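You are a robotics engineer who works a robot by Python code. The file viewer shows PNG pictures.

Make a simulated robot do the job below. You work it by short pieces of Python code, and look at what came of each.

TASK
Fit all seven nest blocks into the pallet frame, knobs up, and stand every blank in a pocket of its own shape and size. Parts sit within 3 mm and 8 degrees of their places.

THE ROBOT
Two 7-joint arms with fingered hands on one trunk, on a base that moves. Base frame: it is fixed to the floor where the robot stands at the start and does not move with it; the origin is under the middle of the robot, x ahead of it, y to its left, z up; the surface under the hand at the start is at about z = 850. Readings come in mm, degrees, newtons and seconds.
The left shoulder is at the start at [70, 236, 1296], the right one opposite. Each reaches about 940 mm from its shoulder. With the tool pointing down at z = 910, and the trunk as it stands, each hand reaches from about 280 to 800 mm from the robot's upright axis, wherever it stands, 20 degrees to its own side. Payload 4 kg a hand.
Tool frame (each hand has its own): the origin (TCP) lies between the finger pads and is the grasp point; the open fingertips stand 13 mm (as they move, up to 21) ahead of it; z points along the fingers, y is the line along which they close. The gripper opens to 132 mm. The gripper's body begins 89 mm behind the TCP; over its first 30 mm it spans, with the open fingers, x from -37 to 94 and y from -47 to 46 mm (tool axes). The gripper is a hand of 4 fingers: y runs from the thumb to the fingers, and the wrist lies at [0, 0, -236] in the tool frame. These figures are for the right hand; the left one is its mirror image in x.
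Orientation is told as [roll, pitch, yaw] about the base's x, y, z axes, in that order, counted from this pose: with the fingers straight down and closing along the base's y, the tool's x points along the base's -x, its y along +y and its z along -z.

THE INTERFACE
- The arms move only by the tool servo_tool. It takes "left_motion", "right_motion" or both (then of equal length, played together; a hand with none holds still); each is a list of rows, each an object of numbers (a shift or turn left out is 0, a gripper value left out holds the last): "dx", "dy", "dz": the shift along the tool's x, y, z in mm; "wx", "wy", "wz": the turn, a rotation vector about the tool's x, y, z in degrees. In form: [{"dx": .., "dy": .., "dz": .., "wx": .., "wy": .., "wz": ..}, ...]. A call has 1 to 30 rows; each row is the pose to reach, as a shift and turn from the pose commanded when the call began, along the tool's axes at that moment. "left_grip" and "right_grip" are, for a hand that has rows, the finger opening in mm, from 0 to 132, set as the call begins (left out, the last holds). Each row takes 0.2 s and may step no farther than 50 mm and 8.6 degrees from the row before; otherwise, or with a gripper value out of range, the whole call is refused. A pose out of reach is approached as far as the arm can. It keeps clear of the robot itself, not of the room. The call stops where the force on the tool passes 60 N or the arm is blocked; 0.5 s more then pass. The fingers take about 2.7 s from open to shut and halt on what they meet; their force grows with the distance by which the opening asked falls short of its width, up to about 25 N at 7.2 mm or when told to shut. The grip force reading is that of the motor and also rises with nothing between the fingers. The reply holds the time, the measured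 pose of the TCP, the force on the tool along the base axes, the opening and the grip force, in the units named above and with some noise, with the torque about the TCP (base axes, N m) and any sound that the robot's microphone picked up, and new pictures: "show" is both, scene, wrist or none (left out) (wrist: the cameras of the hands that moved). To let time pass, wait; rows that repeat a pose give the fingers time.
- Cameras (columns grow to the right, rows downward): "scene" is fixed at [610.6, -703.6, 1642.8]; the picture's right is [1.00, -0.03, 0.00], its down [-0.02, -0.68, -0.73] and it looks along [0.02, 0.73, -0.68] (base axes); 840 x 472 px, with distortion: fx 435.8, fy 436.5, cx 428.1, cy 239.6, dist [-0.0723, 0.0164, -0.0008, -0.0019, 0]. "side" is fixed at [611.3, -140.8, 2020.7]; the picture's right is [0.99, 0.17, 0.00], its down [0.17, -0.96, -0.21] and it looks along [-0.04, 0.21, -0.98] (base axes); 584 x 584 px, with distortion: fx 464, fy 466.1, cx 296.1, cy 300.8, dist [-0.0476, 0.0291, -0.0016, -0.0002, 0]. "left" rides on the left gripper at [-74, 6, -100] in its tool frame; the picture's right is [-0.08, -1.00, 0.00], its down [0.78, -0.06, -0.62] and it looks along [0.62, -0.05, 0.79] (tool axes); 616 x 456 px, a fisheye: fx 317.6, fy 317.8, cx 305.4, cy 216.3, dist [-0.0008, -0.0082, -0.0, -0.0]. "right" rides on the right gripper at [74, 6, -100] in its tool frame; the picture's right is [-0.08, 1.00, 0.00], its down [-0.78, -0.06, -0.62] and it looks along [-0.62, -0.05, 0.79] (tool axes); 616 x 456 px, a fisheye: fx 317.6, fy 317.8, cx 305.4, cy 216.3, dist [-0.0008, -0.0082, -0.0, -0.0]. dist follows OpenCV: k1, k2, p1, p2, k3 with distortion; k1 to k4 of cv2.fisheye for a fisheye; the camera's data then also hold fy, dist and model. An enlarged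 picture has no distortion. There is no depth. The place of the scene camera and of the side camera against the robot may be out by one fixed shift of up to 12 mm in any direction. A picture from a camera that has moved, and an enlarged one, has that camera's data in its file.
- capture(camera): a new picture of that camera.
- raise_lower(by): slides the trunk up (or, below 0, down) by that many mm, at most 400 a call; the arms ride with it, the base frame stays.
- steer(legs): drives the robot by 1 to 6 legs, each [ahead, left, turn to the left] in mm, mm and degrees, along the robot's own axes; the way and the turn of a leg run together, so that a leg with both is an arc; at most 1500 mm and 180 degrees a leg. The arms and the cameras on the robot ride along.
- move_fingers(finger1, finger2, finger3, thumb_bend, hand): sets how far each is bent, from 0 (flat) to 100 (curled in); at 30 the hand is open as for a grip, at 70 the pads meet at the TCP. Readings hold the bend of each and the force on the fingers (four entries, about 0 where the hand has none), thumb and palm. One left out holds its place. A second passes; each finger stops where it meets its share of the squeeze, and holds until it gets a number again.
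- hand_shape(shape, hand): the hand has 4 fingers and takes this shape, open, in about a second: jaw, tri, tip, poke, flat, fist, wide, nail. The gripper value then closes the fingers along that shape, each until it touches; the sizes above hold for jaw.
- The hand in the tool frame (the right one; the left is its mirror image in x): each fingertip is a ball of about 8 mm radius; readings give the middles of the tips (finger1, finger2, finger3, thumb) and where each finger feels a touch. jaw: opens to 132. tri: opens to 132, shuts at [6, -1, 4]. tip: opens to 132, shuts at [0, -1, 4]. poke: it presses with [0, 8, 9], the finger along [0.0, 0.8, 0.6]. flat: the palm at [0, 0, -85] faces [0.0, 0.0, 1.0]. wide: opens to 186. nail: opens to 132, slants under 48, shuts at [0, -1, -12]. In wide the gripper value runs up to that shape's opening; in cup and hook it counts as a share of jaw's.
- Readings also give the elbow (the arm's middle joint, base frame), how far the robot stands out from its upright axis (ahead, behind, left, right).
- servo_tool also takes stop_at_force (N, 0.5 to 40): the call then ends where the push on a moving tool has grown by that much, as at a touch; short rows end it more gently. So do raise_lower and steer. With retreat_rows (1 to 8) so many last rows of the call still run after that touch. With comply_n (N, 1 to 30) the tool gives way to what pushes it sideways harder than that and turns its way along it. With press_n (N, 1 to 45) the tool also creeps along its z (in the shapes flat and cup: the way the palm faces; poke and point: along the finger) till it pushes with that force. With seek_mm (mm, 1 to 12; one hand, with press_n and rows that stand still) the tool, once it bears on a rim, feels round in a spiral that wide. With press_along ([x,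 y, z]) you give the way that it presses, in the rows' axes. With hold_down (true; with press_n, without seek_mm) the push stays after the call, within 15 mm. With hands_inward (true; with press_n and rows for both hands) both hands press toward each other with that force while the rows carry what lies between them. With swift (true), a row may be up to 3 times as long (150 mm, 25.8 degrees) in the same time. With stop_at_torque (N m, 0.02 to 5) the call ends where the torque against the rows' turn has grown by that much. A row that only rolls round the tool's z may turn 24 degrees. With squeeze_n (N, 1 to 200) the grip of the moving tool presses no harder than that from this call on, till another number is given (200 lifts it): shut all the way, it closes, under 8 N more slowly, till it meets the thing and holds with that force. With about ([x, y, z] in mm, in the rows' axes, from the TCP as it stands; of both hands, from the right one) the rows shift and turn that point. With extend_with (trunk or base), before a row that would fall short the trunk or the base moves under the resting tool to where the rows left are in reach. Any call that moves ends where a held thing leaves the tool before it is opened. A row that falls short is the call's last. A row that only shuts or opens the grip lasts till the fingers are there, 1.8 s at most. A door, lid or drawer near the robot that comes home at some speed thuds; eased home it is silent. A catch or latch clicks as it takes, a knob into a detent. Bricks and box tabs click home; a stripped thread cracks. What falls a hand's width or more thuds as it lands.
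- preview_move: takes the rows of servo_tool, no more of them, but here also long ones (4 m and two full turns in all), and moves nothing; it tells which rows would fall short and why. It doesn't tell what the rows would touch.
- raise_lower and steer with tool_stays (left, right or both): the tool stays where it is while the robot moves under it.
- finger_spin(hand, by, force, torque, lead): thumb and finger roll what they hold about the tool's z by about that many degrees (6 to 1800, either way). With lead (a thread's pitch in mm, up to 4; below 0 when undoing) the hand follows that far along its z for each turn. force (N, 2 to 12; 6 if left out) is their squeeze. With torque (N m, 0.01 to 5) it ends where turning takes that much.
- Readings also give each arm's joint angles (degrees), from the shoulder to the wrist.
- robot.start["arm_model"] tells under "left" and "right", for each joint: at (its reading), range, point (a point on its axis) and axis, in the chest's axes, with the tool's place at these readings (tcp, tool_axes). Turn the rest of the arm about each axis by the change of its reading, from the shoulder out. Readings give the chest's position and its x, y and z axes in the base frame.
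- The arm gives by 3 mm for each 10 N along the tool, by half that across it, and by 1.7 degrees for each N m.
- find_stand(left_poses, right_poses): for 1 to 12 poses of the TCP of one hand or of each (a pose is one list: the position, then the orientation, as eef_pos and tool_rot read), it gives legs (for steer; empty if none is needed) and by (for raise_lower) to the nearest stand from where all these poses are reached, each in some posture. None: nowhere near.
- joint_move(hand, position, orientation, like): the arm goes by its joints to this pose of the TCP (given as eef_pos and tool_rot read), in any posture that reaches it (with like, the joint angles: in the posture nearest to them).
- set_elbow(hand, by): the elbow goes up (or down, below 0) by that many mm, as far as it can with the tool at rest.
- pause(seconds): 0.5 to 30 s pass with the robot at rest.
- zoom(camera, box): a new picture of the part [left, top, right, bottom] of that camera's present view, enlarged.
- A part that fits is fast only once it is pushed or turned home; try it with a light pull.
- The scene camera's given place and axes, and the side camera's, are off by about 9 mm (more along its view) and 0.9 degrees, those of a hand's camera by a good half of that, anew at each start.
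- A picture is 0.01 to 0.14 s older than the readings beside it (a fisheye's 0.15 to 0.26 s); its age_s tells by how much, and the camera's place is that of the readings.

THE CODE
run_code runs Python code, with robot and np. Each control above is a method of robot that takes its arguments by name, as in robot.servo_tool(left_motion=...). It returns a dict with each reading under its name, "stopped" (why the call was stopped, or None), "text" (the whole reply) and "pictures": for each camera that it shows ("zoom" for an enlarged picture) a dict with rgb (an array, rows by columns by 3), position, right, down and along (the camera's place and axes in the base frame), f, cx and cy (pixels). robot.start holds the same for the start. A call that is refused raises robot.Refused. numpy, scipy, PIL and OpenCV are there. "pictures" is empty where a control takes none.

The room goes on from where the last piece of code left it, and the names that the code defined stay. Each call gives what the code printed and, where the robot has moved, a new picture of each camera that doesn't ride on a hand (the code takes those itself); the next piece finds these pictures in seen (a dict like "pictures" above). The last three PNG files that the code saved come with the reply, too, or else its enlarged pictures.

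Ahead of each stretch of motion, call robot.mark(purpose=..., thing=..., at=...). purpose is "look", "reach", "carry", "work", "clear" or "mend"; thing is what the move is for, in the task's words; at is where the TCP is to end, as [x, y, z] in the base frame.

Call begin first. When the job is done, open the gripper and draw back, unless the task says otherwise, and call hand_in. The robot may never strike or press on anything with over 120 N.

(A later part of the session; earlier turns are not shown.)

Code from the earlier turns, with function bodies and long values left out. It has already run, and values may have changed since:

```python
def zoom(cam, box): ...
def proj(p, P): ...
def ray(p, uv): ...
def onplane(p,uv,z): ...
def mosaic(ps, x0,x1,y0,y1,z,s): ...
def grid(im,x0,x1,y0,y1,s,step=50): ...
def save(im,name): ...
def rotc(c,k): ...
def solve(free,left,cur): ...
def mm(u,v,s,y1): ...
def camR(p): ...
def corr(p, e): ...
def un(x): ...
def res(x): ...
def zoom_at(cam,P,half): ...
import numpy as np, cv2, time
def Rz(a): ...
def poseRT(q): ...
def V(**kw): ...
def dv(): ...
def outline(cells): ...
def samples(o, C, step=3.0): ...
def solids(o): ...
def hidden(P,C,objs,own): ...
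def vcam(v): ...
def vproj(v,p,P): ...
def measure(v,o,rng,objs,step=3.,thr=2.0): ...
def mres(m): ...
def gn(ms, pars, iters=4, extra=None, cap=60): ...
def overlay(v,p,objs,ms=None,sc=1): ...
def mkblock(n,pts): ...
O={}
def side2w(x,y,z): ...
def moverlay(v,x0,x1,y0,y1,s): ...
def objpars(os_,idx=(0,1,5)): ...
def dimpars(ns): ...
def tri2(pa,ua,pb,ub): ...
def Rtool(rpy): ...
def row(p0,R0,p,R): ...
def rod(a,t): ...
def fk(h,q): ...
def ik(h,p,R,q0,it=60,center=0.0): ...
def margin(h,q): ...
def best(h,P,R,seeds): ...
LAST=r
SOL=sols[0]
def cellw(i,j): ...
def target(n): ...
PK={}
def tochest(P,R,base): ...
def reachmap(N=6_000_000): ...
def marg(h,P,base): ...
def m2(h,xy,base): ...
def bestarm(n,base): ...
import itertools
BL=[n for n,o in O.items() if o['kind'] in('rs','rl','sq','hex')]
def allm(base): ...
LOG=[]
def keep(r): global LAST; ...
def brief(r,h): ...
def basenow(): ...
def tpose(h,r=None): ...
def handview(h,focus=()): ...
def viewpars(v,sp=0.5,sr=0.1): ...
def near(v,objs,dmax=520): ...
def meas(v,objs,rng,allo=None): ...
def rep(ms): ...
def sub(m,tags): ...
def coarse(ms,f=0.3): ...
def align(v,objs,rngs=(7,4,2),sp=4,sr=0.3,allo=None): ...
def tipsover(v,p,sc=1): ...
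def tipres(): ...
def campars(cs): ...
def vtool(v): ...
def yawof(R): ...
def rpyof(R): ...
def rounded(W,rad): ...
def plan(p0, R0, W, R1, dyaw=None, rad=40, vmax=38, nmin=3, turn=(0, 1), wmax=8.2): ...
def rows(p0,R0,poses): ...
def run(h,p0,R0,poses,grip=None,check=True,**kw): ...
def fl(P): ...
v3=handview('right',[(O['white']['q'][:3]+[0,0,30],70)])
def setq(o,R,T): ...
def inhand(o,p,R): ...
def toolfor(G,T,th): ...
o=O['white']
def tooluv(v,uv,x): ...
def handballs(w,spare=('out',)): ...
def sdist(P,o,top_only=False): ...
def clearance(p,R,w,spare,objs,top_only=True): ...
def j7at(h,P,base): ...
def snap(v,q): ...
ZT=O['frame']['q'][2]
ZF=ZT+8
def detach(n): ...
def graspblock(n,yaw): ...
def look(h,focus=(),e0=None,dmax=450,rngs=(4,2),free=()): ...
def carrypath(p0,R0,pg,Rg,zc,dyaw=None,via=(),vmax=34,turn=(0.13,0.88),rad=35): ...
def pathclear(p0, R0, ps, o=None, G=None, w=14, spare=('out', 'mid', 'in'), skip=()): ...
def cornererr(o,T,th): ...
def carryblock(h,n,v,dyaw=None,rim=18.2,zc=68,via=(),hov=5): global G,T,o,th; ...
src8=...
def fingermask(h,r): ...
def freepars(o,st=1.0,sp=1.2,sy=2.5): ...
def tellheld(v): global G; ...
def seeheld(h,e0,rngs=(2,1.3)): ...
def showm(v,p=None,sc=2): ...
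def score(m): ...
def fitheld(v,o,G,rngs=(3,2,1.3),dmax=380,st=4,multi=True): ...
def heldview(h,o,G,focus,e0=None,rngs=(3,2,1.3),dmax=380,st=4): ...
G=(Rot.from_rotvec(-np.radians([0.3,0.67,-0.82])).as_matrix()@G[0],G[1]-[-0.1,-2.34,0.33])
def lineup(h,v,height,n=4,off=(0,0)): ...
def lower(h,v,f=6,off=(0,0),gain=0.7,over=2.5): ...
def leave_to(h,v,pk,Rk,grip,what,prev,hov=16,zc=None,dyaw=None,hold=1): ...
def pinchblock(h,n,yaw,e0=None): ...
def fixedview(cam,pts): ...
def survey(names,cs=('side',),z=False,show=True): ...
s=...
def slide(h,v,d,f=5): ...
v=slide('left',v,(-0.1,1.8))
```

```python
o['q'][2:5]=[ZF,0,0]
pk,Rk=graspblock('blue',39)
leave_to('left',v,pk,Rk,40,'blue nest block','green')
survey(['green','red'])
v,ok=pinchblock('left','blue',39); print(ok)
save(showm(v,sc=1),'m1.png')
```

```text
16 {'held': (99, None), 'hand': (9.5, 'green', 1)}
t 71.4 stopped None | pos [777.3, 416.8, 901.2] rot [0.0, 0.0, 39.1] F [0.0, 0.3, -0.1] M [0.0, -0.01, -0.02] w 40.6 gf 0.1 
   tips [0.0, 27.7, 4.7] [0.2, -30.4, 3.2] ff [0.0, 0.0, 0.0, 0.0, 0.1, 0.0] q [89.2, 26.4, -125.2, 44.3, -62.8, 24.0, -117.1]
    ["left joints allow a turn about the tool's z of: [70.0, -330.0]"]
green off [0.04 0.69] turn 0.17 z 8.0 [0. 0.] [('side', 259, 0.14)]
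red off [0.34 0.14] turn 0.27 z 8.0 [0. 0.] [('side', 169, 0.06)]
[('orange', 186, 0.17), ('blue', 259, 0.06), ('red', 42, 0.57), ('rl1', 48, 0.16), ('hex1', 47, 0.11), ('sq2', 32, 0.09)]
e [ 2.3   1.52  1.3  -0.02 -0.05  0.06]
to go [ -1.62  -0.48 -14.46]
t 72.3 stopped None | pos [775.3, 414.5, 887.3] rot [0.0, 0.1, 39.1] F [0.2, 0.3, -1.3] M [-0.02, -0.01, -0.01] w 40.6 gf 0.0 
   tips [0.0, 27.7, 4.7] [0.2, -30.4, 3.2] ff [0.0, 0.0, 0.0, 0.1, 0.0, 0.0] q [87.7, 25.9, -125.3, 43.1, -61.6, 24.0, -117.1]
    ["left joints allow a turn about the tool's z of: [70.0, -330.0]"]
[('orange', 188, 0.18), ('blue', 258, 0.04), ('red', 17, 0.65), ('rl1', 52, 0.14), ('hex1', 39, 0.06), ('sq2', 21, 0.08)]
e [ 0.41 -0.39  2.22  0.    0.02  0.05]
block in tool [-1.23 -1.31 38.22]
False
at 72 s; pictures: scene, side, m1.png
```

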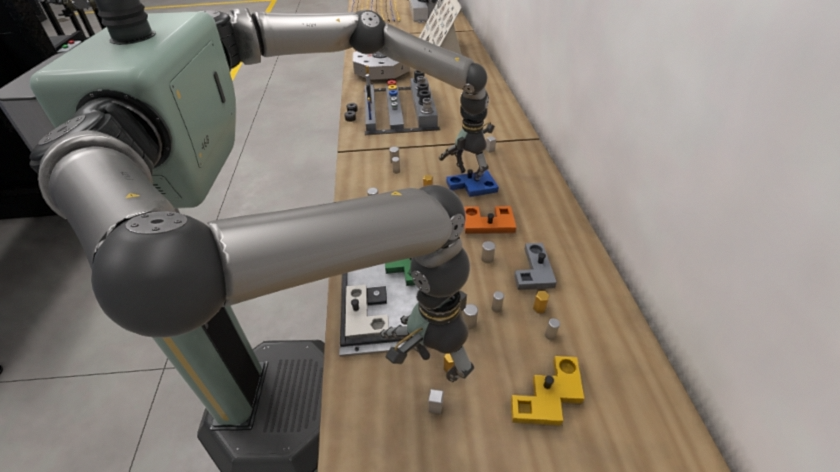

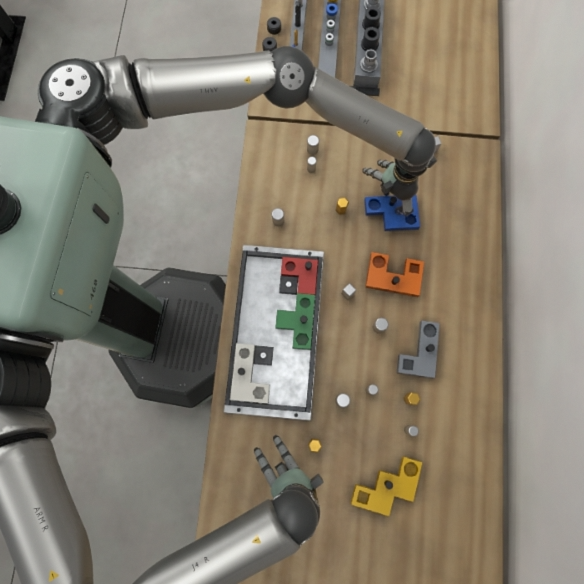

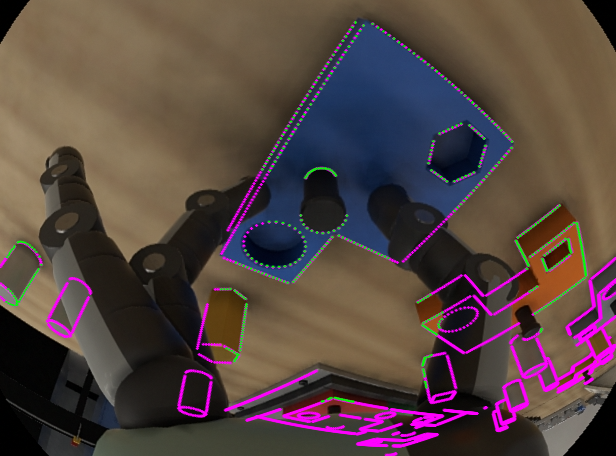

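```python
def closeon(h,g,want,grip=0,**kw):
    d=np.array(g)-want; d=np.where(np.abs(d)<[0.5,1.0,0.8],0,d*0.85)
    rw=dict(dx=float(d[0]),dy=float(d[1]),dz=float(d[2]))
    r=keep(robot.servo_tool(**{h+'_motion':[rw]*(1 if not d.any() else 7),h+'_grip':grip},**kw)); brief(r,h); return r
def seegrip(h,n,v):
    w=look(h,[(O[n]['q'][:3]+[0,0,30],80)],e0=v['e'],rngs=(3,2)); p0,R0=vtool(w); print('in tool',inhand(O[n],p0,R0)[1]); return w
def pinchblock(h,n,yaw,e0=None):
    v=look(h,[(O[n]['q'][:3]+[0,0,30],80)],e0=e0,rngs=(5,3,2),free=[O[n]]); p0,R0=vtool(v); pk,Rk=graspblock(n,yaw); pk=pk-[0,0,0.7]; print('to go',pk-p0)
    run(h,p0,R0,[(np.r_[pk[:2],p0[2]+(pk[2]-p0[2])*u],Rk) for u in(0.4,0.8,1)],check=False)
    v=look(h,[(O[n]['q'][:3]+[0,0,30],80)],e0=v['e'],rngs=(3,2)); p0,R0=vtool(v); g=inhand(O[n],p0,R0)[1]; print('block in tool',g)
    assert np.abs(g-[0,-1.1,36]).max()<3.5
    closeon(h,g,[0,-1.1,36]); return seegrip(h,n,v)
closeon('left',[-1.23,-1.31,38.22],[0,-1.1,36]); v=seegrip('left','blue',v)
assert LAST['left_grip_force']>20 and LAST['left_grip_width']>9
v=carryblock('left','blue',v,rim=28,zc=85,hov=9)
save(showm(v),'m1.png')
```

```text
t 74.2 stopped None | pos [775.5, 416.5, 886.0] rot [0.0, 0.0, 39.1] F [0.5, 0.0, -0.4] M [0.02, 0.01, 0.01] w 11.5 gf 24.6 
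   tips [-0.2, 11.2, 3.8] [0.1, -15.1, 3.0] ff [0.0, 21.5, 0.0, 0.1, 21.8, 0.1] q [87.5, 25.9, -125.4, 42.8, -61.5, 24.1, -117.1]
    ["left joints allow a turn about the tool's z of: [70.0, -330.0]"]
[('orange', 175, 0.19), ('blue', 229, 0.07), ('rl1', 48, 0.11), ('hex1', 24, 0.08), ('rl3', 21, 0.18)]
e [-0.52 -0.7   1.37 -0.03  0.01  0.01]
in tool [-0.21 -2.17 35.06]
21 {'held': (9.0, 'red', 21), 'hand': (59.7, 'red', 14)}
t 79.2 stopped None | pos [452.0, 146.4, 925.2] rot [0.4, -0.2, 120.7] F [0.5, -0.5, -2.5] M [-0.04, 0.05, 0.0] w 11.5 gf 24.2 
   tips [-0.2, 11.2, 3.8] [0.1, -15.1, 3.0] ff [0.1, 21.7, 0.1, 0.1, 21.7, 0.0] q [94.1, 24.5, -116.3, 128.4, -67.9, -11.7, 41.3]
    ["left joints allow a turn about the tool's z of: [220.0, -130.0]"]
scores [645, 645, 645, 645, 645]
[('white', 25, 0.17), ('green', 184, 0.1), ('red', 94, 0.14), ('frame', 202, 0.17), ('sq2', 81, 0.15), ('blue', 229, 0.04)]
e [ 1.26  1.24  0.39 -0.14 -0.1   0.04] sd [0.22 0.24 0.26 0.05 0.06 0.04 0.19 0.15 0.3  0.21 0.31 0.12]
block [451.71 146.33 889.72  -1.07   1.07  91.29] height 38.4 | slip [0.27 1.07 0.12] [-1.12  0.49  3.  ]
off (frame axes): knob [-1.19  0.9 ] turn -3.32 corners x -5.21 2.83 y -3.23 2.36 z 35.8 40.1
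at 79 s; pictures: scene, side, m1.png
```

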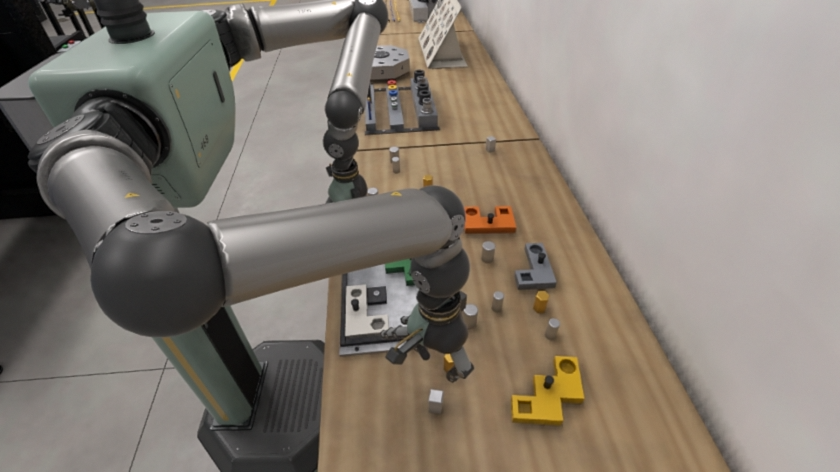

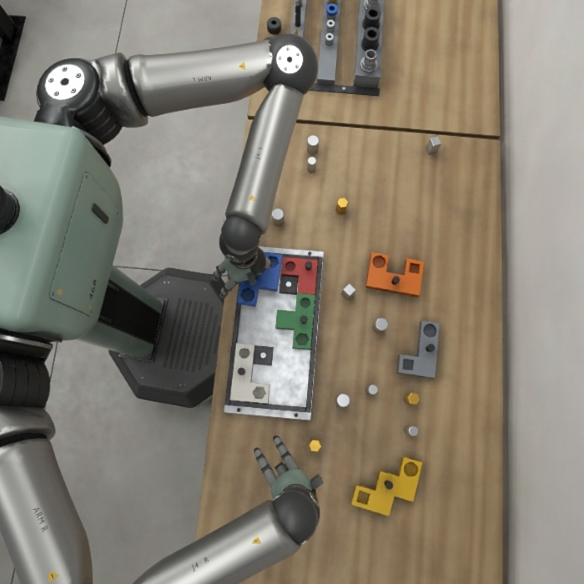

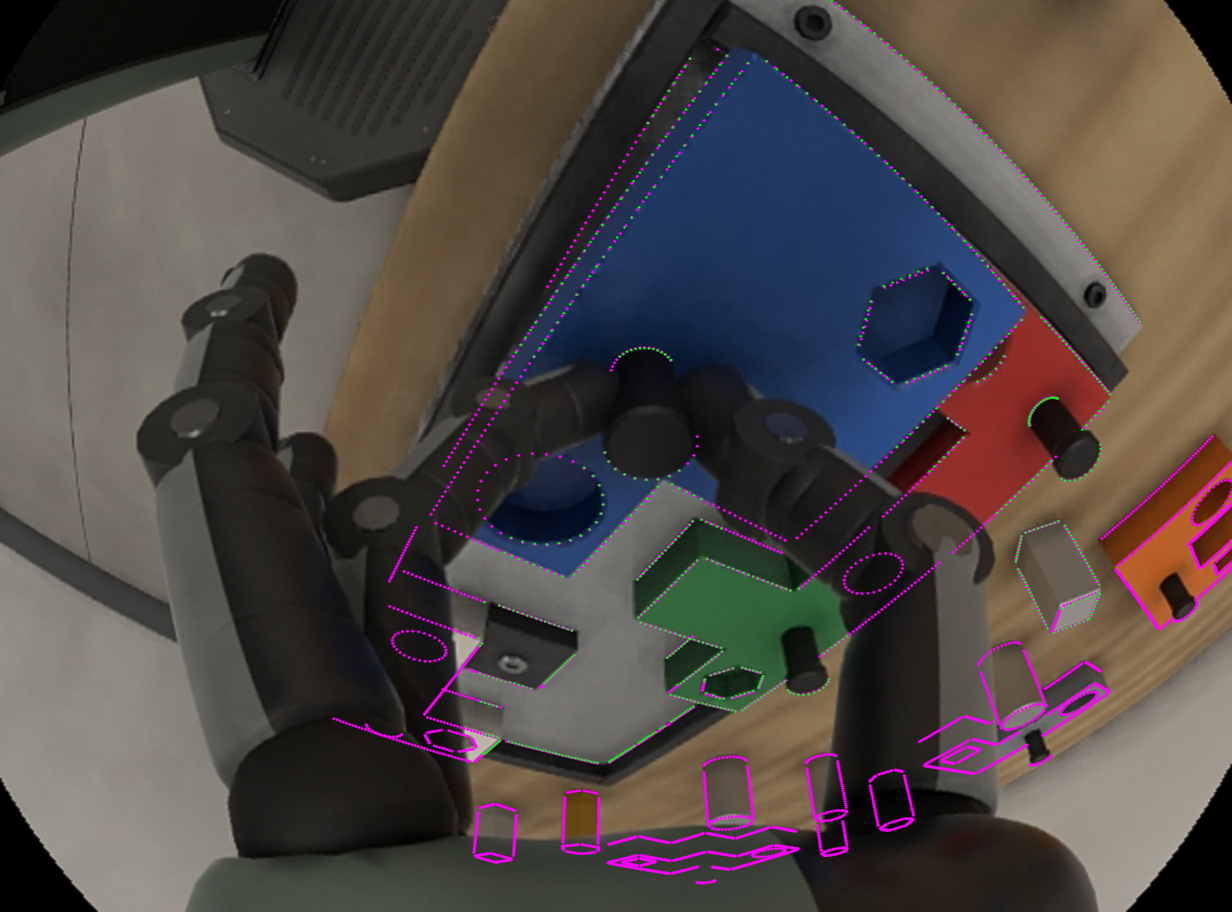

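```python
v=lineup('left',v,30.2,n=4,off=(-0.1,0.0))
save(showm(v,sc=1),'m1.png')
```

```text
t 80.5 stopped None | pos [451.3, 143.7, 916.6] rot [-1.1, -0.8, 123.9] F [-0.1, 0.3, -2.4] M [-0.02, 0.07, -0.01] w 11.5 gf 25.6 
   tips [-0.2, 11.2, 3.8] [0.1, -15.1, 3.0] ff [0.0, 21.7, 0.0, 0.1, 21.7, 0.0] q [93.0, 22.4, -116.8, 127.4, -68.9, -13.4, 45.8]
    ["left joints allow a turn about the tool's z of: [220.0, -130.0]"]
scores [651, 651, 651, 651, 651]
[('green', 202, 0.12), ('red', 98, 0.07), ('frame', 208, 0.16), ('sq2', 55, 0.31), ('blue', 230, 0.04)]
e [ 0.96  2.63  1.68 -0.12 -0.06 -0.04] sd [0.21 0.24 0.25 0.05 0.06 0.05 0.19 0.14 0.29 0.19 0.3  0.12]
block [453.11 145.41 881.87   0.12   0.01  94.5 ] height 30.5 | slip [ 0.04  0.04 -0.01] [-0.06  0.08  0.05]
off (frame axes): knob [ 0.13 -0.13] turn -0.11 corners x 0.0 0.26 y -0.26 -0.09 z 30.4 30.7
at 80 s; pictures: scene, side, m1.png
```

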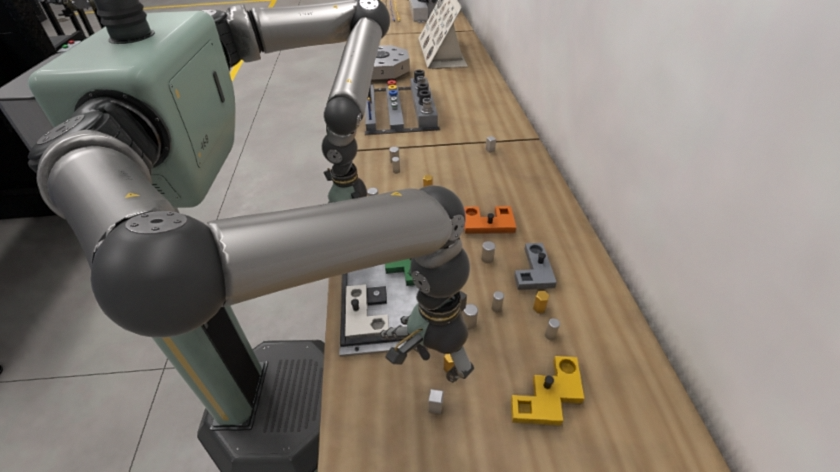

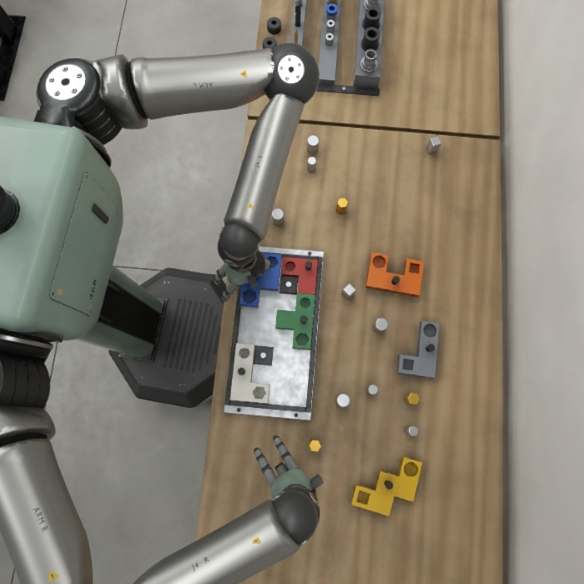

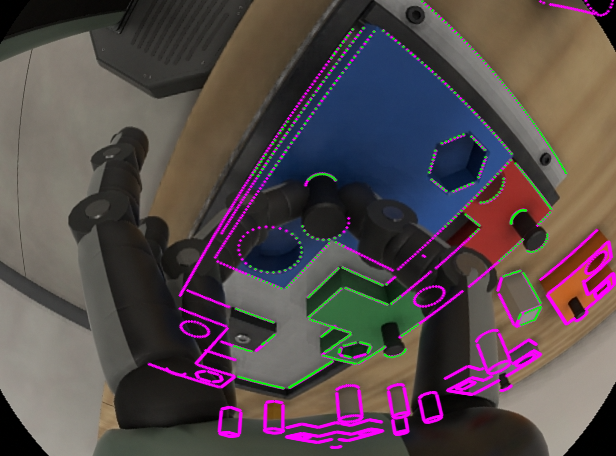

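```python
v=lower('left',v,off=(0,0),gain=0.8)
save(showm(v,sc=1),'m1.png')
```

```text
t 82.3 stopped None | pos [450.7, 146.1, 894.0] rot [-1.2, -0.7, 123.9] F [1.9, -0.2, -1.8] M [-0.01, 0.02, 0.03] w 11.5 gf 25.1 
   tips [0.6, 9.9, 3.3] [0.1, -15.1, 3.0] ff [0.1, 22.0, 0.0, 0.0, 23.4, 0.0] q [90.2, 22.0, -118.4, 125.2, -67.5, -16.4, 44.0]
    ["left joints allow a turn about the tool's z of: [220.0, -130.0]"]
scores [568, 568, 568, 567, 568]
[('green', 215, 0.18), ('red', 122, 0.08), ('frame', 175, 0.11), ('sq2', 48, 0.21), ('blue', 173, 0.03)]
e [ 0.78  1.85  0.88 -0.17  0.01 -0.02] sd [0.3  0.23 0.25 0.04 0.06 0.05 0.3  0.13 0.29 0.2  0.4  0.13]
block [452.34 145.76 859.3   -0.15   0.02  94.67] height 7.9 | slip [ 0.14  0.01 -0.13] [-0.18  0.13 -0.17]
off (frame axes): knob [-0.61  0.28] turn 0.07 corners x -0.69 -0.53 y 0.25 0.36 z 7.7 8.1
at 82 s; pictures: scene, side, m1.png
```

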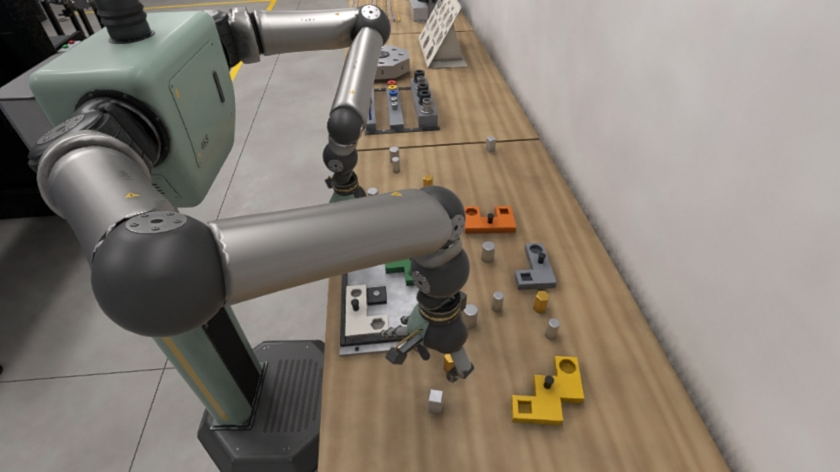

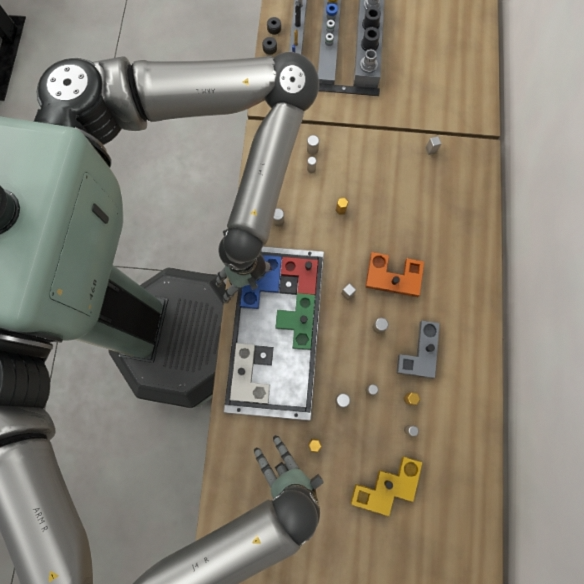

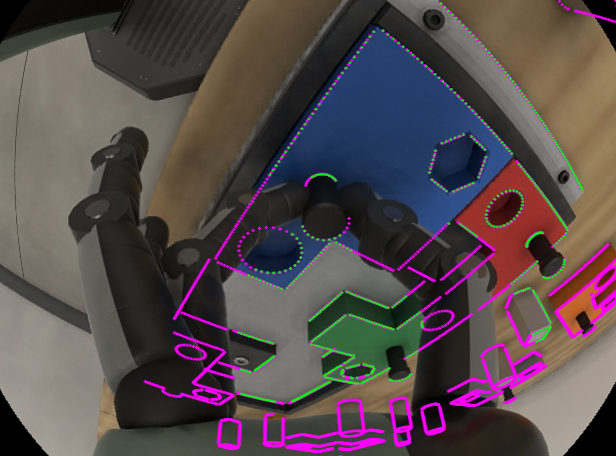

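```python
o['q'][2:5]=[ZF,0,0]
pts={**{n:O[n]['q'][:2] for n in list(SOL)+BL},**{'T'+n:target(n)[0][:2] for n in SOL},**{n:cellw(*p['ij'])[:2] for n,p in PK.items()}}
pn=list(pts); PP=np.array([pts[n] for n in pn]); pi={n:i for i,n in enumerate(pn)}
def allm(base): return np.array([np.minimum(marg(h,np.c_[PP,np.full(len(PP),890)],base),marg(h,np.c_[PP,np.full(len(PP),970)],base)) for h in('left','right')])
z=1341
for hds in ((0,),(-10,-5,0,5,10)):
    stands=[(x,y,hd,z) for x in range(80,291,15) for y in range(-40,221,20) for hd in hds]
    M=np.array([allm(b) for b in stands])
    f=lambda a,b: np.minimum(M[:,:,pi[a]],M[:,:,pi[b]]).max(1).astype(np.float32)
    two=lambda v: np.maximum(v[:,None],v[None])
    sc=np.min([f(n,'T'+n) for n in('gray','yellow','orange')],0)[:,None]+np.zeros(len(stands))
    for k in('rs','rl','sq','hex'):
        bs=[n for n in BL if O[n]['kind']==k]; ps=[n for n in PK if PK[n]['kind']==k]; T_={(b,p):two(f(b,p)) for b in bs for p in ps}
        sc=np.minimum(sc,np.max([np.min([T_[b,p] for b,p in zip(bs,pp)],0) for pp in itertools.permutations(ps)],0))
    for i in np.argsort(-sc.max(1))[:4]: print(stands[i],stands[sc[i].argmax()],sc[i].max().round(1))
for b in [(255,110,0,1341),(245,80,0,1341)]:
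    m=allm(b); print(b,{n:(int(m[0,i]),int(m[1,i])) for i,n in enumerate(pn)})
    for h,P in [('right',[913.5,49,968]),('right',[913.5,49,888]),('right',[506,58,930]),('right',[506,58,975]),('left',[560,-31,970]),('left',[869,603,960])]:
        print(h,P,j7at(h,P,b))
```

```text
(260, 40, 0, 1341) (95, 80, 0, 1341) 9.8
(260, 60, 0, 1341) (95, 80, 0, 1341) 9.8
(260, 80, 0, 1341) (80, -40, 0, 1341) 9.5
(245, 100, 0, 1341) (80, -40, 0, 1341) 8.6
(245, 80, -10, 1341) (80, -20, 10, 1341) 12.6
(245, 60, -10, 1341) (80, -20, 10, 1341) 12.2
(245, 100, -10, 1341) (80, -20, 10, 1341) 12.1
(245, 40, -10, 1341) (80, -20, 10, 1341) 11.2
(255, 110, 0, 1341) {'white': (-1, -1), 'gray': (0, 14), 'orange': (23, 11), 'yellow': (-1, 19), 'green': (21, 18), 'blue': (-2, -2), 'red': (12, 15), 'rl1': (12, -1), 'rs1': (7, -1), 'rl2': (-1, -1), 'hex1': (16, -1), 'sq1': (17, -1), 'sq2': (24, 22), 'rl3': (23, 24), 'rs2': (-1, 22), 'rl4': (0, 21), 'hex2': (-1, 21), 'rs3': (-1, 20), 'hex3': (-1, 17), 'sq3': (-1, 12), 'Twhite': (-1, 0), 'Tgray': (4, 10), 'Torange': (8, 4), 'Tyellow': (11, 5), 'Tgreen': (21, 18), 'Tblue': (-2, -2), 'Tred': (12, 15), 'white_rs': (1, -1), 'white_hex': (-1, -1), 'gray_rl': (10, 12), 'gray_sq': (-1, 3), 'orange_rl': (0, 0), 'orange_sq': (10, 1), 'yellow_rl': (0, -1), 'yellow_sq': (17, 17), 'green_hex': (16, 14), 'green_rs': (23, 23), 'blue_rl': (-1, -1), 'blue_hex': (0, 8), 'red_rs': (6, 13)}
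right [913.5, 49, 968] (-111, 219, 17)
right [913.5, 49, 888] (-118, 212, 17)
right [506, 58, 930] (-38, 292, 7)
right [506, 58, 975] (-34, 296, 2)
left [560, -31, 970] (-105, 225, 6)
left [869, 603, 960] (3, 333, 14)
(245, 80, 0, 1341) {'white': (1, -1), 'gray': (1, 8), 'orange': (23, 4), 'yellow': (-1, 19), 'green': (24, 22), 'blue': (0, 0), 'red': (12, 12), 'rl1': (15, -1), 'rs1': (8, -1), 'rl2': (-1, -1), 'hex1': (17, -1), 'sq1': (11, -1), 'sq2': (24, 18), 'rl3': (24, 23), 'rs2': (1, 22), 'rl4': (1, 21), 'hex2': (-1, 21), 'rs3': (-1, 20), 'hex3': (-1, 18), 'sq3': (0, 14), 'Twhite': (0, -1), 'Tgray': (9, 13), 'Torange': (12, 8), 'Tyellow': (13, 10), 'Tgreen': (24, 22), 'Tblue': (0, 0), 'Tred': (12, 12), 'white_rs': (3, -1), 'white_hex': (0, 0), 'gray_rl': (14, 16), 'gray_sq': (1, 4), 'orange_rl': (4, 0), 'orange_sq': (14, 5), 'yellow_rl': (3, 0), 'yellow_sq': (15, 20), 'green_hex': (19, 19), 'green_rs': (21, 23), 'blue_rl': (1, 1), 'blue_hex': (0, 8), 'red_rs': (5, 10)}
right [913.5, 49, 968] (-112, 218, 15)
right [913.5, 49, 888] (-112, 218, 10)
right [506, 58, 930] (-39, 291, 12)
right [506, 58, 975] (-35, 295, 7)
left [560, -31, 970] (-105, 225, 10)
left [869, 603, 960] (11, 341, 14)
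at 82 s; pictures: none, as the robot has not moved
```

```python
BB=(245,80,-9,1341)
for h,P in [('right',[913.5,49,968]),('right',[913.5,49,888]),('right',[506,58,930]),('right',[506,58,975]),('right',[610,-72,970]),('right',[853,-280,888]),('left',[560,-31,970]),('left',[869,603,960]),('left',[869,603,890])]:
    print(h,P,j7at(h,P,BB))
b=basenow(); print(b)
rel=Rz(-BB[2])@(np.r_[O['orange']['q'][:2],0]-[BB[0],BB[1],0]); goal=Rz(b[2])@rel+[b[0],b[1],ZT+110]; yw=-10-BB[2]+b[2]
p0,R0=vtool(v)
ps=[(p0,R0)]+plan(p0,R0,[np.r_[p0[:2],goal[2]],goal],Rtool([0,0,yw]),rad=40,turn=(0.18,1)); print(len(ps),goal,pathclear(p0,R0,ps[2:],w=40,spare=('out',)))
robot.mark(purpose='clear',thing='blue nest block',at=fl(goal))
r=run('left',p0,R0,ps,grip=40)
survey(['blue','red','green','white'])
d=Rz(-b[2])@np.array([BB[0]-b[0],BB[1]-b[1],0]); a=np.radians(BB[2]-b[2])
# a leg with a turn is an arc: undo its bend
Vm=np.array([[np.sin(a),-(1-np.cos(a))],[1-np.cos(a),np.sin(a)]])/a; leg=np.linalg.solve(Vm,d[:2]); print(leg)
robot.mark(purpose='reach',thing='orange nest block',at=fl(np.r_[O['orange']['q'][:2],goal[2]]))
r=keep(robot.steer(legs=[[float(leg[0]),float(leg[1]),float(np.degrees(a))]])); brief(r,'left'); print(r['robot x, y, heading'],r['chest position'],r['right_eef_pos'])
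v=look('left',[(O['orange']['q'][:3]+[0,0,30],80)],rngs=(7,4,2)); print(vtool(v)[0])
save(showm(v,sc=1),'m1.png')
```

```text
right [913.5, 49, 968] None
right [913.5, 49, 888] None
right [506, 58, 930] (-47, 283, 17)
right [506, 58, 975] (-43, 287, 13)
right [610, -72, 970] (-75, 255, 19)
right [853, -280, 888] (-140, 190, 18)
left [560, -31, 970] (-112, 218, 18)
left [869, 603, 960] (9, 339, 12)
left [869, 603, 890] (12, 342, 18)
(107.2, 40.3, 0.1, 1338.3)
23 [644.53 251.98 961.35] {'held': (99, None), 'hand': (9.0, 'blue', 1)}
t 88.2 stopped None | pos [643.1, 252.3, 959.3] rot [0.0, 0.2, -0.6] F [-0.1, -0.8, 0.7] M [0.01, 0.01, 0.0] w 41.1 gf 0.0 
   tips [0.3, 27.6, 5.3] [-0.1, -29.5, 3.1] ff [0.0, 0.0, 0.0, 0.0, 0.1, 0.1] q [107.2, 31.7, -127.8, 99.4, -59.6, 9.9, -115.2]
    ["left joints allow a turn about the tool's z of: [60.0, -290.0]"]
blue off [-0.92  0.48] turn 0.01 z 8.0 [0. 0.] [('side', 258, 0.04)]
red off [0.32 0.13] turn 0.24 z 8.0 [0. 0.] [('side', 154, 0.06)]
green off [-0.05  0.75] turn 0.25 z 8.0 [0. 0.] [('side', 259, 0.09)]
white off [0.1  0.26] turn 0.06 z 8.0 [0. 0.] [('side', 239, 0.06)]
[134.45  50.32]
t 90.3 stopped None | pos [809.0, 201.8, 958.4] rot [0.0, 0.2, -9.8] F [0.2, -0.6, 0.6] M [-0.06, 0.01, 0.01] w 41.1 gf 0.0 
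   tips [0.3, 27.6, 5.3] [-0.1, -29.5, 3.1] ff [0.0, 0.0, 0.0, 0.0, 0.1, 0.1] q [107.2, 31.6, -127.8, 99.3, -59.6, 10.0, -115.2]
[244.2, 84.1, -9.2] [249.8, 82.7, 1335.4] [717.0, -342.0, 999.4]
[('orange', 274, 0.04), ('green', 92, 0.24), ('red', 120, 0.23), ('gray', 159, 0.18), ('frame', 222, 0.2), ('sq2', 54, 0.16), ('rl3', 85, 0.31), ('rs2', 38, 0.27), ('rl4', 46, 0.3)]
e [ 0.27 -1.11  0.21  0.01  0.1   0.  ]
[808.6  202.06 958.16]
at 90 s; pictures: scene, side, m1.png
```

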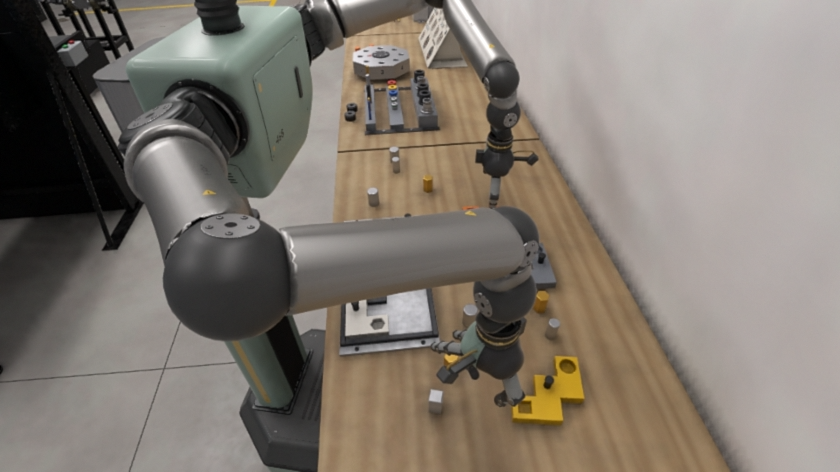

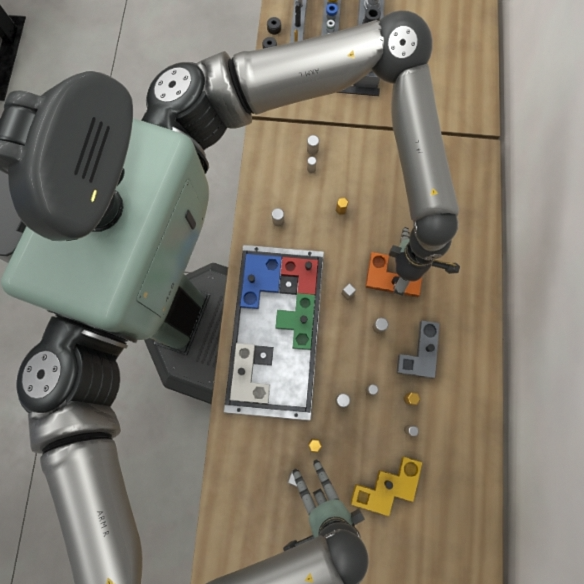

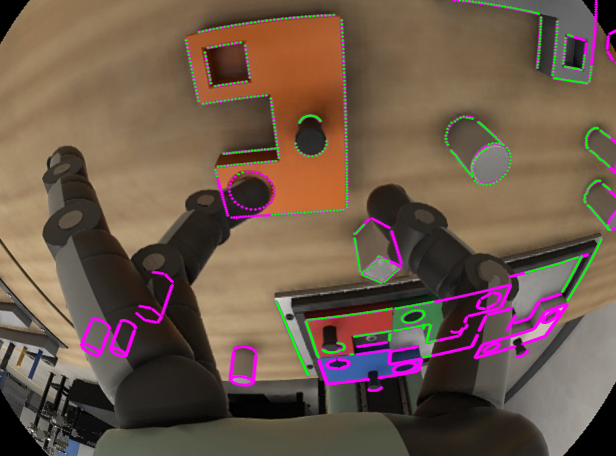

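```python
BB=basenow()
for h,P in [('left',[913.5,49,968]),('left',[913.5,49,888]),('left',[610,-72,900]),('left',[610,-72,970])]: print(h,P,j7at(h,P,BB))
def descend_pinch(h,n,yaw,v):
    p0,R0=vtool(v); pk,Rk=graspblock(n,yaw); pk=pk-[0,0,0.7]
    robot.mark(purpose='reach',thing=n+' nest block',at=fl(pk))
    run(h,p0,R0,plan(p0,R0,[pk+[0,0,30],pk],Rk,nmin=5,rad=15),check=False)
    v=look(h,[(O[n]['q'][:3]+[0,0,30],80)],e0=v['e'],rngs=(3,2),free=[O[n]]); p0,R0=vtool(v); g=inhand(O[n],p0,R0)[1]; print('block in tool',g)
    assert np.abs(g-[0,-1.1,36]).max()<3.5
    closeon(h,g,[0,-1.1,36]); return seegrip(h,n,v)
v=descend_pinch('left','orange',-10,v)
assert LAST['left_grip_force']>20 and LAST['left_grip_width']>9
v=carryblock('left','orange',v,rim=28,zc=88,hov=12)
save(showm(v),'m1.png')
```

```text
left [913.5, 49, 968] (-47, 283, 17)
left [913.5, 49, 888] (-39, 291, 17)
left [610, -72, 900] (-97, 233, 15)
left [610, -72, 970] (-103, 227, 15)
t 91.8 stopped None | pos [807.6, 205.3, 889.6] rot [0.0, 0.2, -9.8] F [-0.2, -0.6, -0.2] M [0.04, 0.04, -0.02] w 41.1 gf 0.1 
   tips [0.3, 27.6, 5.3] [-0.1, -29.5, 3.1] ff [0.0, 0.1, 0.0, 0.0, 0.1, 0.0] q [96.6, 31.1, -126.2, 93.4, -57.0, 3.8, -119.1]
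    ["left joints allow a turn about the tool's z of: [60.0, -300.0]"]
[('orange', 249, 0.05), ('green', 23, 0.27), ('red', 88, 0.22), ('gray', 27, 0.56), ('frame', 126, 0.15), ('sq2', 90, 0.15), ('rl3', 84, 0.12)]
e [ 0.37  0.65  0.25  0.05  0.06 -0.03]
block in tool [-2.1  -1.34 37.33]
t 93.6 stopped None | pos [809.6, 204.3, 887.8] rot [0.0, 0.2, -9.8] F [-0.6, 1.5, 0.2] M [0.02, 0.03, 0.02] w 11.0 gf 24.5 
   tips [-0.3, 11.5, 5.2] [0.2, -15.7, 3.0] ff [0.0, 16.4, 0.0, 0.1, 16.2, 0.0] q [96.4, 30.8, -126.2, 92.7, -56.8, 4.0, -119.2]
    ["left joints allow a turn about the tool's z of: [60.0, -300.0]"]
[('orange', 206, 0.05), ('green', 13, 0.32), ('red', 84, 0.29), ('gray', 29, 0.45), ('frame', 127, 0.2), ('sq2', 66, 0.13), ('rl3', 84, 0.18)]
e [-0.49 -0.5   1.72  0.    0.07  0.02]
in tool [-0.26 -0.54 36.18]
18 {'held': (12.0, 'white', 18), 'hand': (25.3, 'white', 18)}
t 95.3 stopped stopped in row 7 (left hand): the held thing left the tool; the commanded pose is now the measured one | pos [794.4, 192.5, 971.9] rot [-0.2, 0.0, 5.0] F [0.4, -0.2, -0.4] M [-0.04, -0.02, 0.0] w 0.1 gf 0.0 
   tips [0.5, 5.1, 5.0] [0.2, -11.8, 3.6] ff [0.0, 0.0, 0.0, 0.0, 0.1, 0.0] q [103.5, 34.3, -119.0, 101.9, -66.7, 6.4, -99.7]
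    ["left joints allow a turn about the tool's z of: [80.0, -270.0]", 'stopped in row 7 (left hand): the held thing left the tool; the commanded pose is now the measured one']
Traceback (most recent call last):
  File "code50", line 13, in <module>
    v=carryblock('left','orange',v,rim=28,zc=88,hov=12)
  File "code33", line 10, in carryblock
    return seeheld(h,v['e'],(4,2.5,1.5))
ZeroDivisionError: division by zero
at 95 s; pictures: scene, side, 457_zoom.png, 458_zoom.png, 459_zoom.png
```

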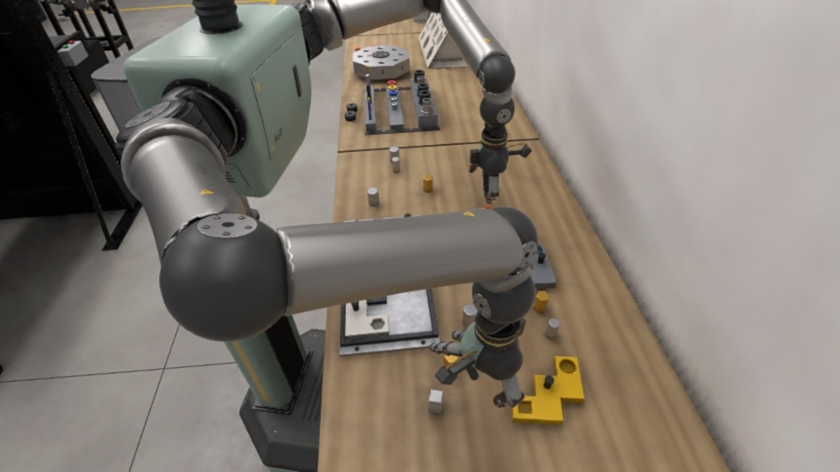

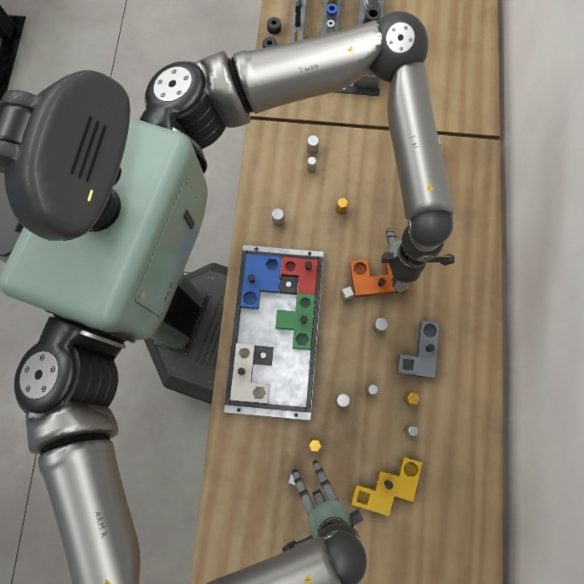

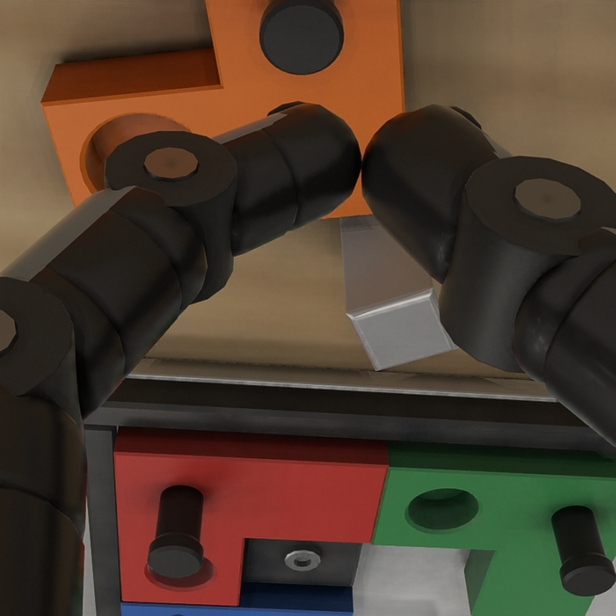

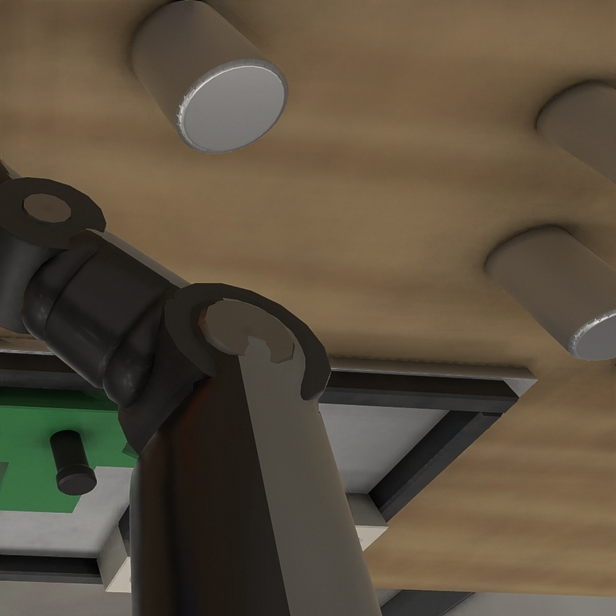

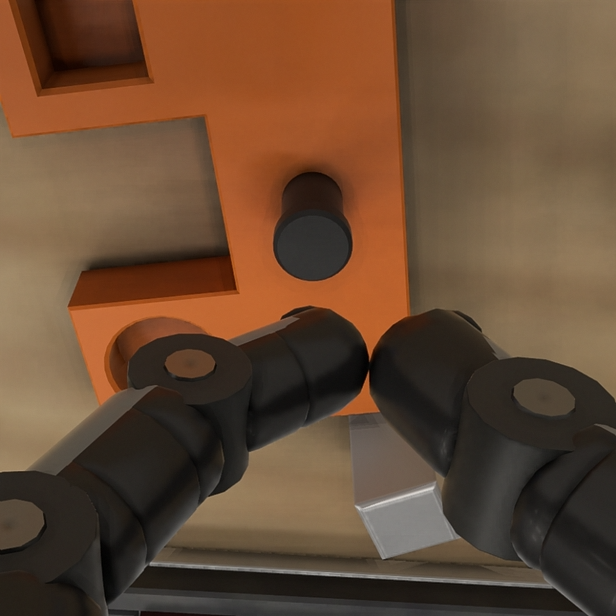

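```python
print(LOG[-2]['text'][:1200]); print([l for l in LOG[-1]['text'].split('\n') if 'sound' in l.lower() or 'thud' in l])
vg=v
a=vg['pics'][-1]['rgb']; b=zoom('left',[230,120,410,300])['rgb']
save((255*(np.hstack([a,v3['pics'][-1]['rgb']])/255.)**0.7).astype(np.uint8),'m1.png')
save(zoom_at('side',[750,180,870],50)['rgb'],'m2.png')
save(cv2.resize(robot.capture(camera='left')['pictures']['left']['rgb'],None,fx=2,fy=2),'m3.png')
```

```text
t: 93.6
left_eef_pos: [809.6, 204.3, 887.8]
left_tool_rot: [0.0, 0.2, -9.8]
left_ft_force: [-0.6, 1.5, 0.2]
left_mean force: [0.12, 0.13, 0.05]
left_moment: [0.02, 0.03, 0.02]
left_grip_width: 11.0
left_grip_force: 24.5
left_shape: tip
left_bend: [5.0, 69.0, 6.0, 66.0]
left_finger forces: [0.0, 16.4, 0.0, 0.1, 16.2, 0.0]
left_fingertips: [[-23.2, 99.1, -8.7], [-0.3, 11.5, 5.2], [23.1, 97.4, -6.3], [0.2, -15.7, 3.0]]
left_touch: [-, [-0.1, 5.9, 5.2], -, [-0.1, -9.4, 3.6]]
left_joint angles: [96.4, 30.8, -126.2, 92.7, -56.8, 4.0, -119.2]
left_elbow: [682.8, 411.7, 1352.9]
right_eef_pos: [716.7, -342.0, 999.6]
right_tool_rot: [0.1, -0.3, 37.0]
right_ft_force: [0.7, -0.1, 0.8]
right_mean force: [0.04, -0.2, -0.14]
right_moment: [0.02, 0.02, -0.03]
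right_grip_width: 41.8
right_grip_force: 0.0
right_shape: tip
right_bend: [1.0, 58.0, 4.0, 57.0]
right_finger forces: [0.0, 0.1, 0.0, 0.0, 0.1, 0.0]
right_fingertips: [[23.6, 101.6, -11.7], [0.2, 27.8, 4.9], [-23.0, 99.3, -9.8], [-0.5, -30.2, 2.8]]
right_joint angles: [107.7, 52.3, -120.1, 97.7, -72.4, 8.5, -2.2]
right_elbow: [460.0, -451.0, 1393.7]
left joints allow a turn about the tool's z of: [60.0, -300.0]
trunk travel left (down, up): [
[]
at 95 s; pictures: m1.png, m2.png, m3.png
```

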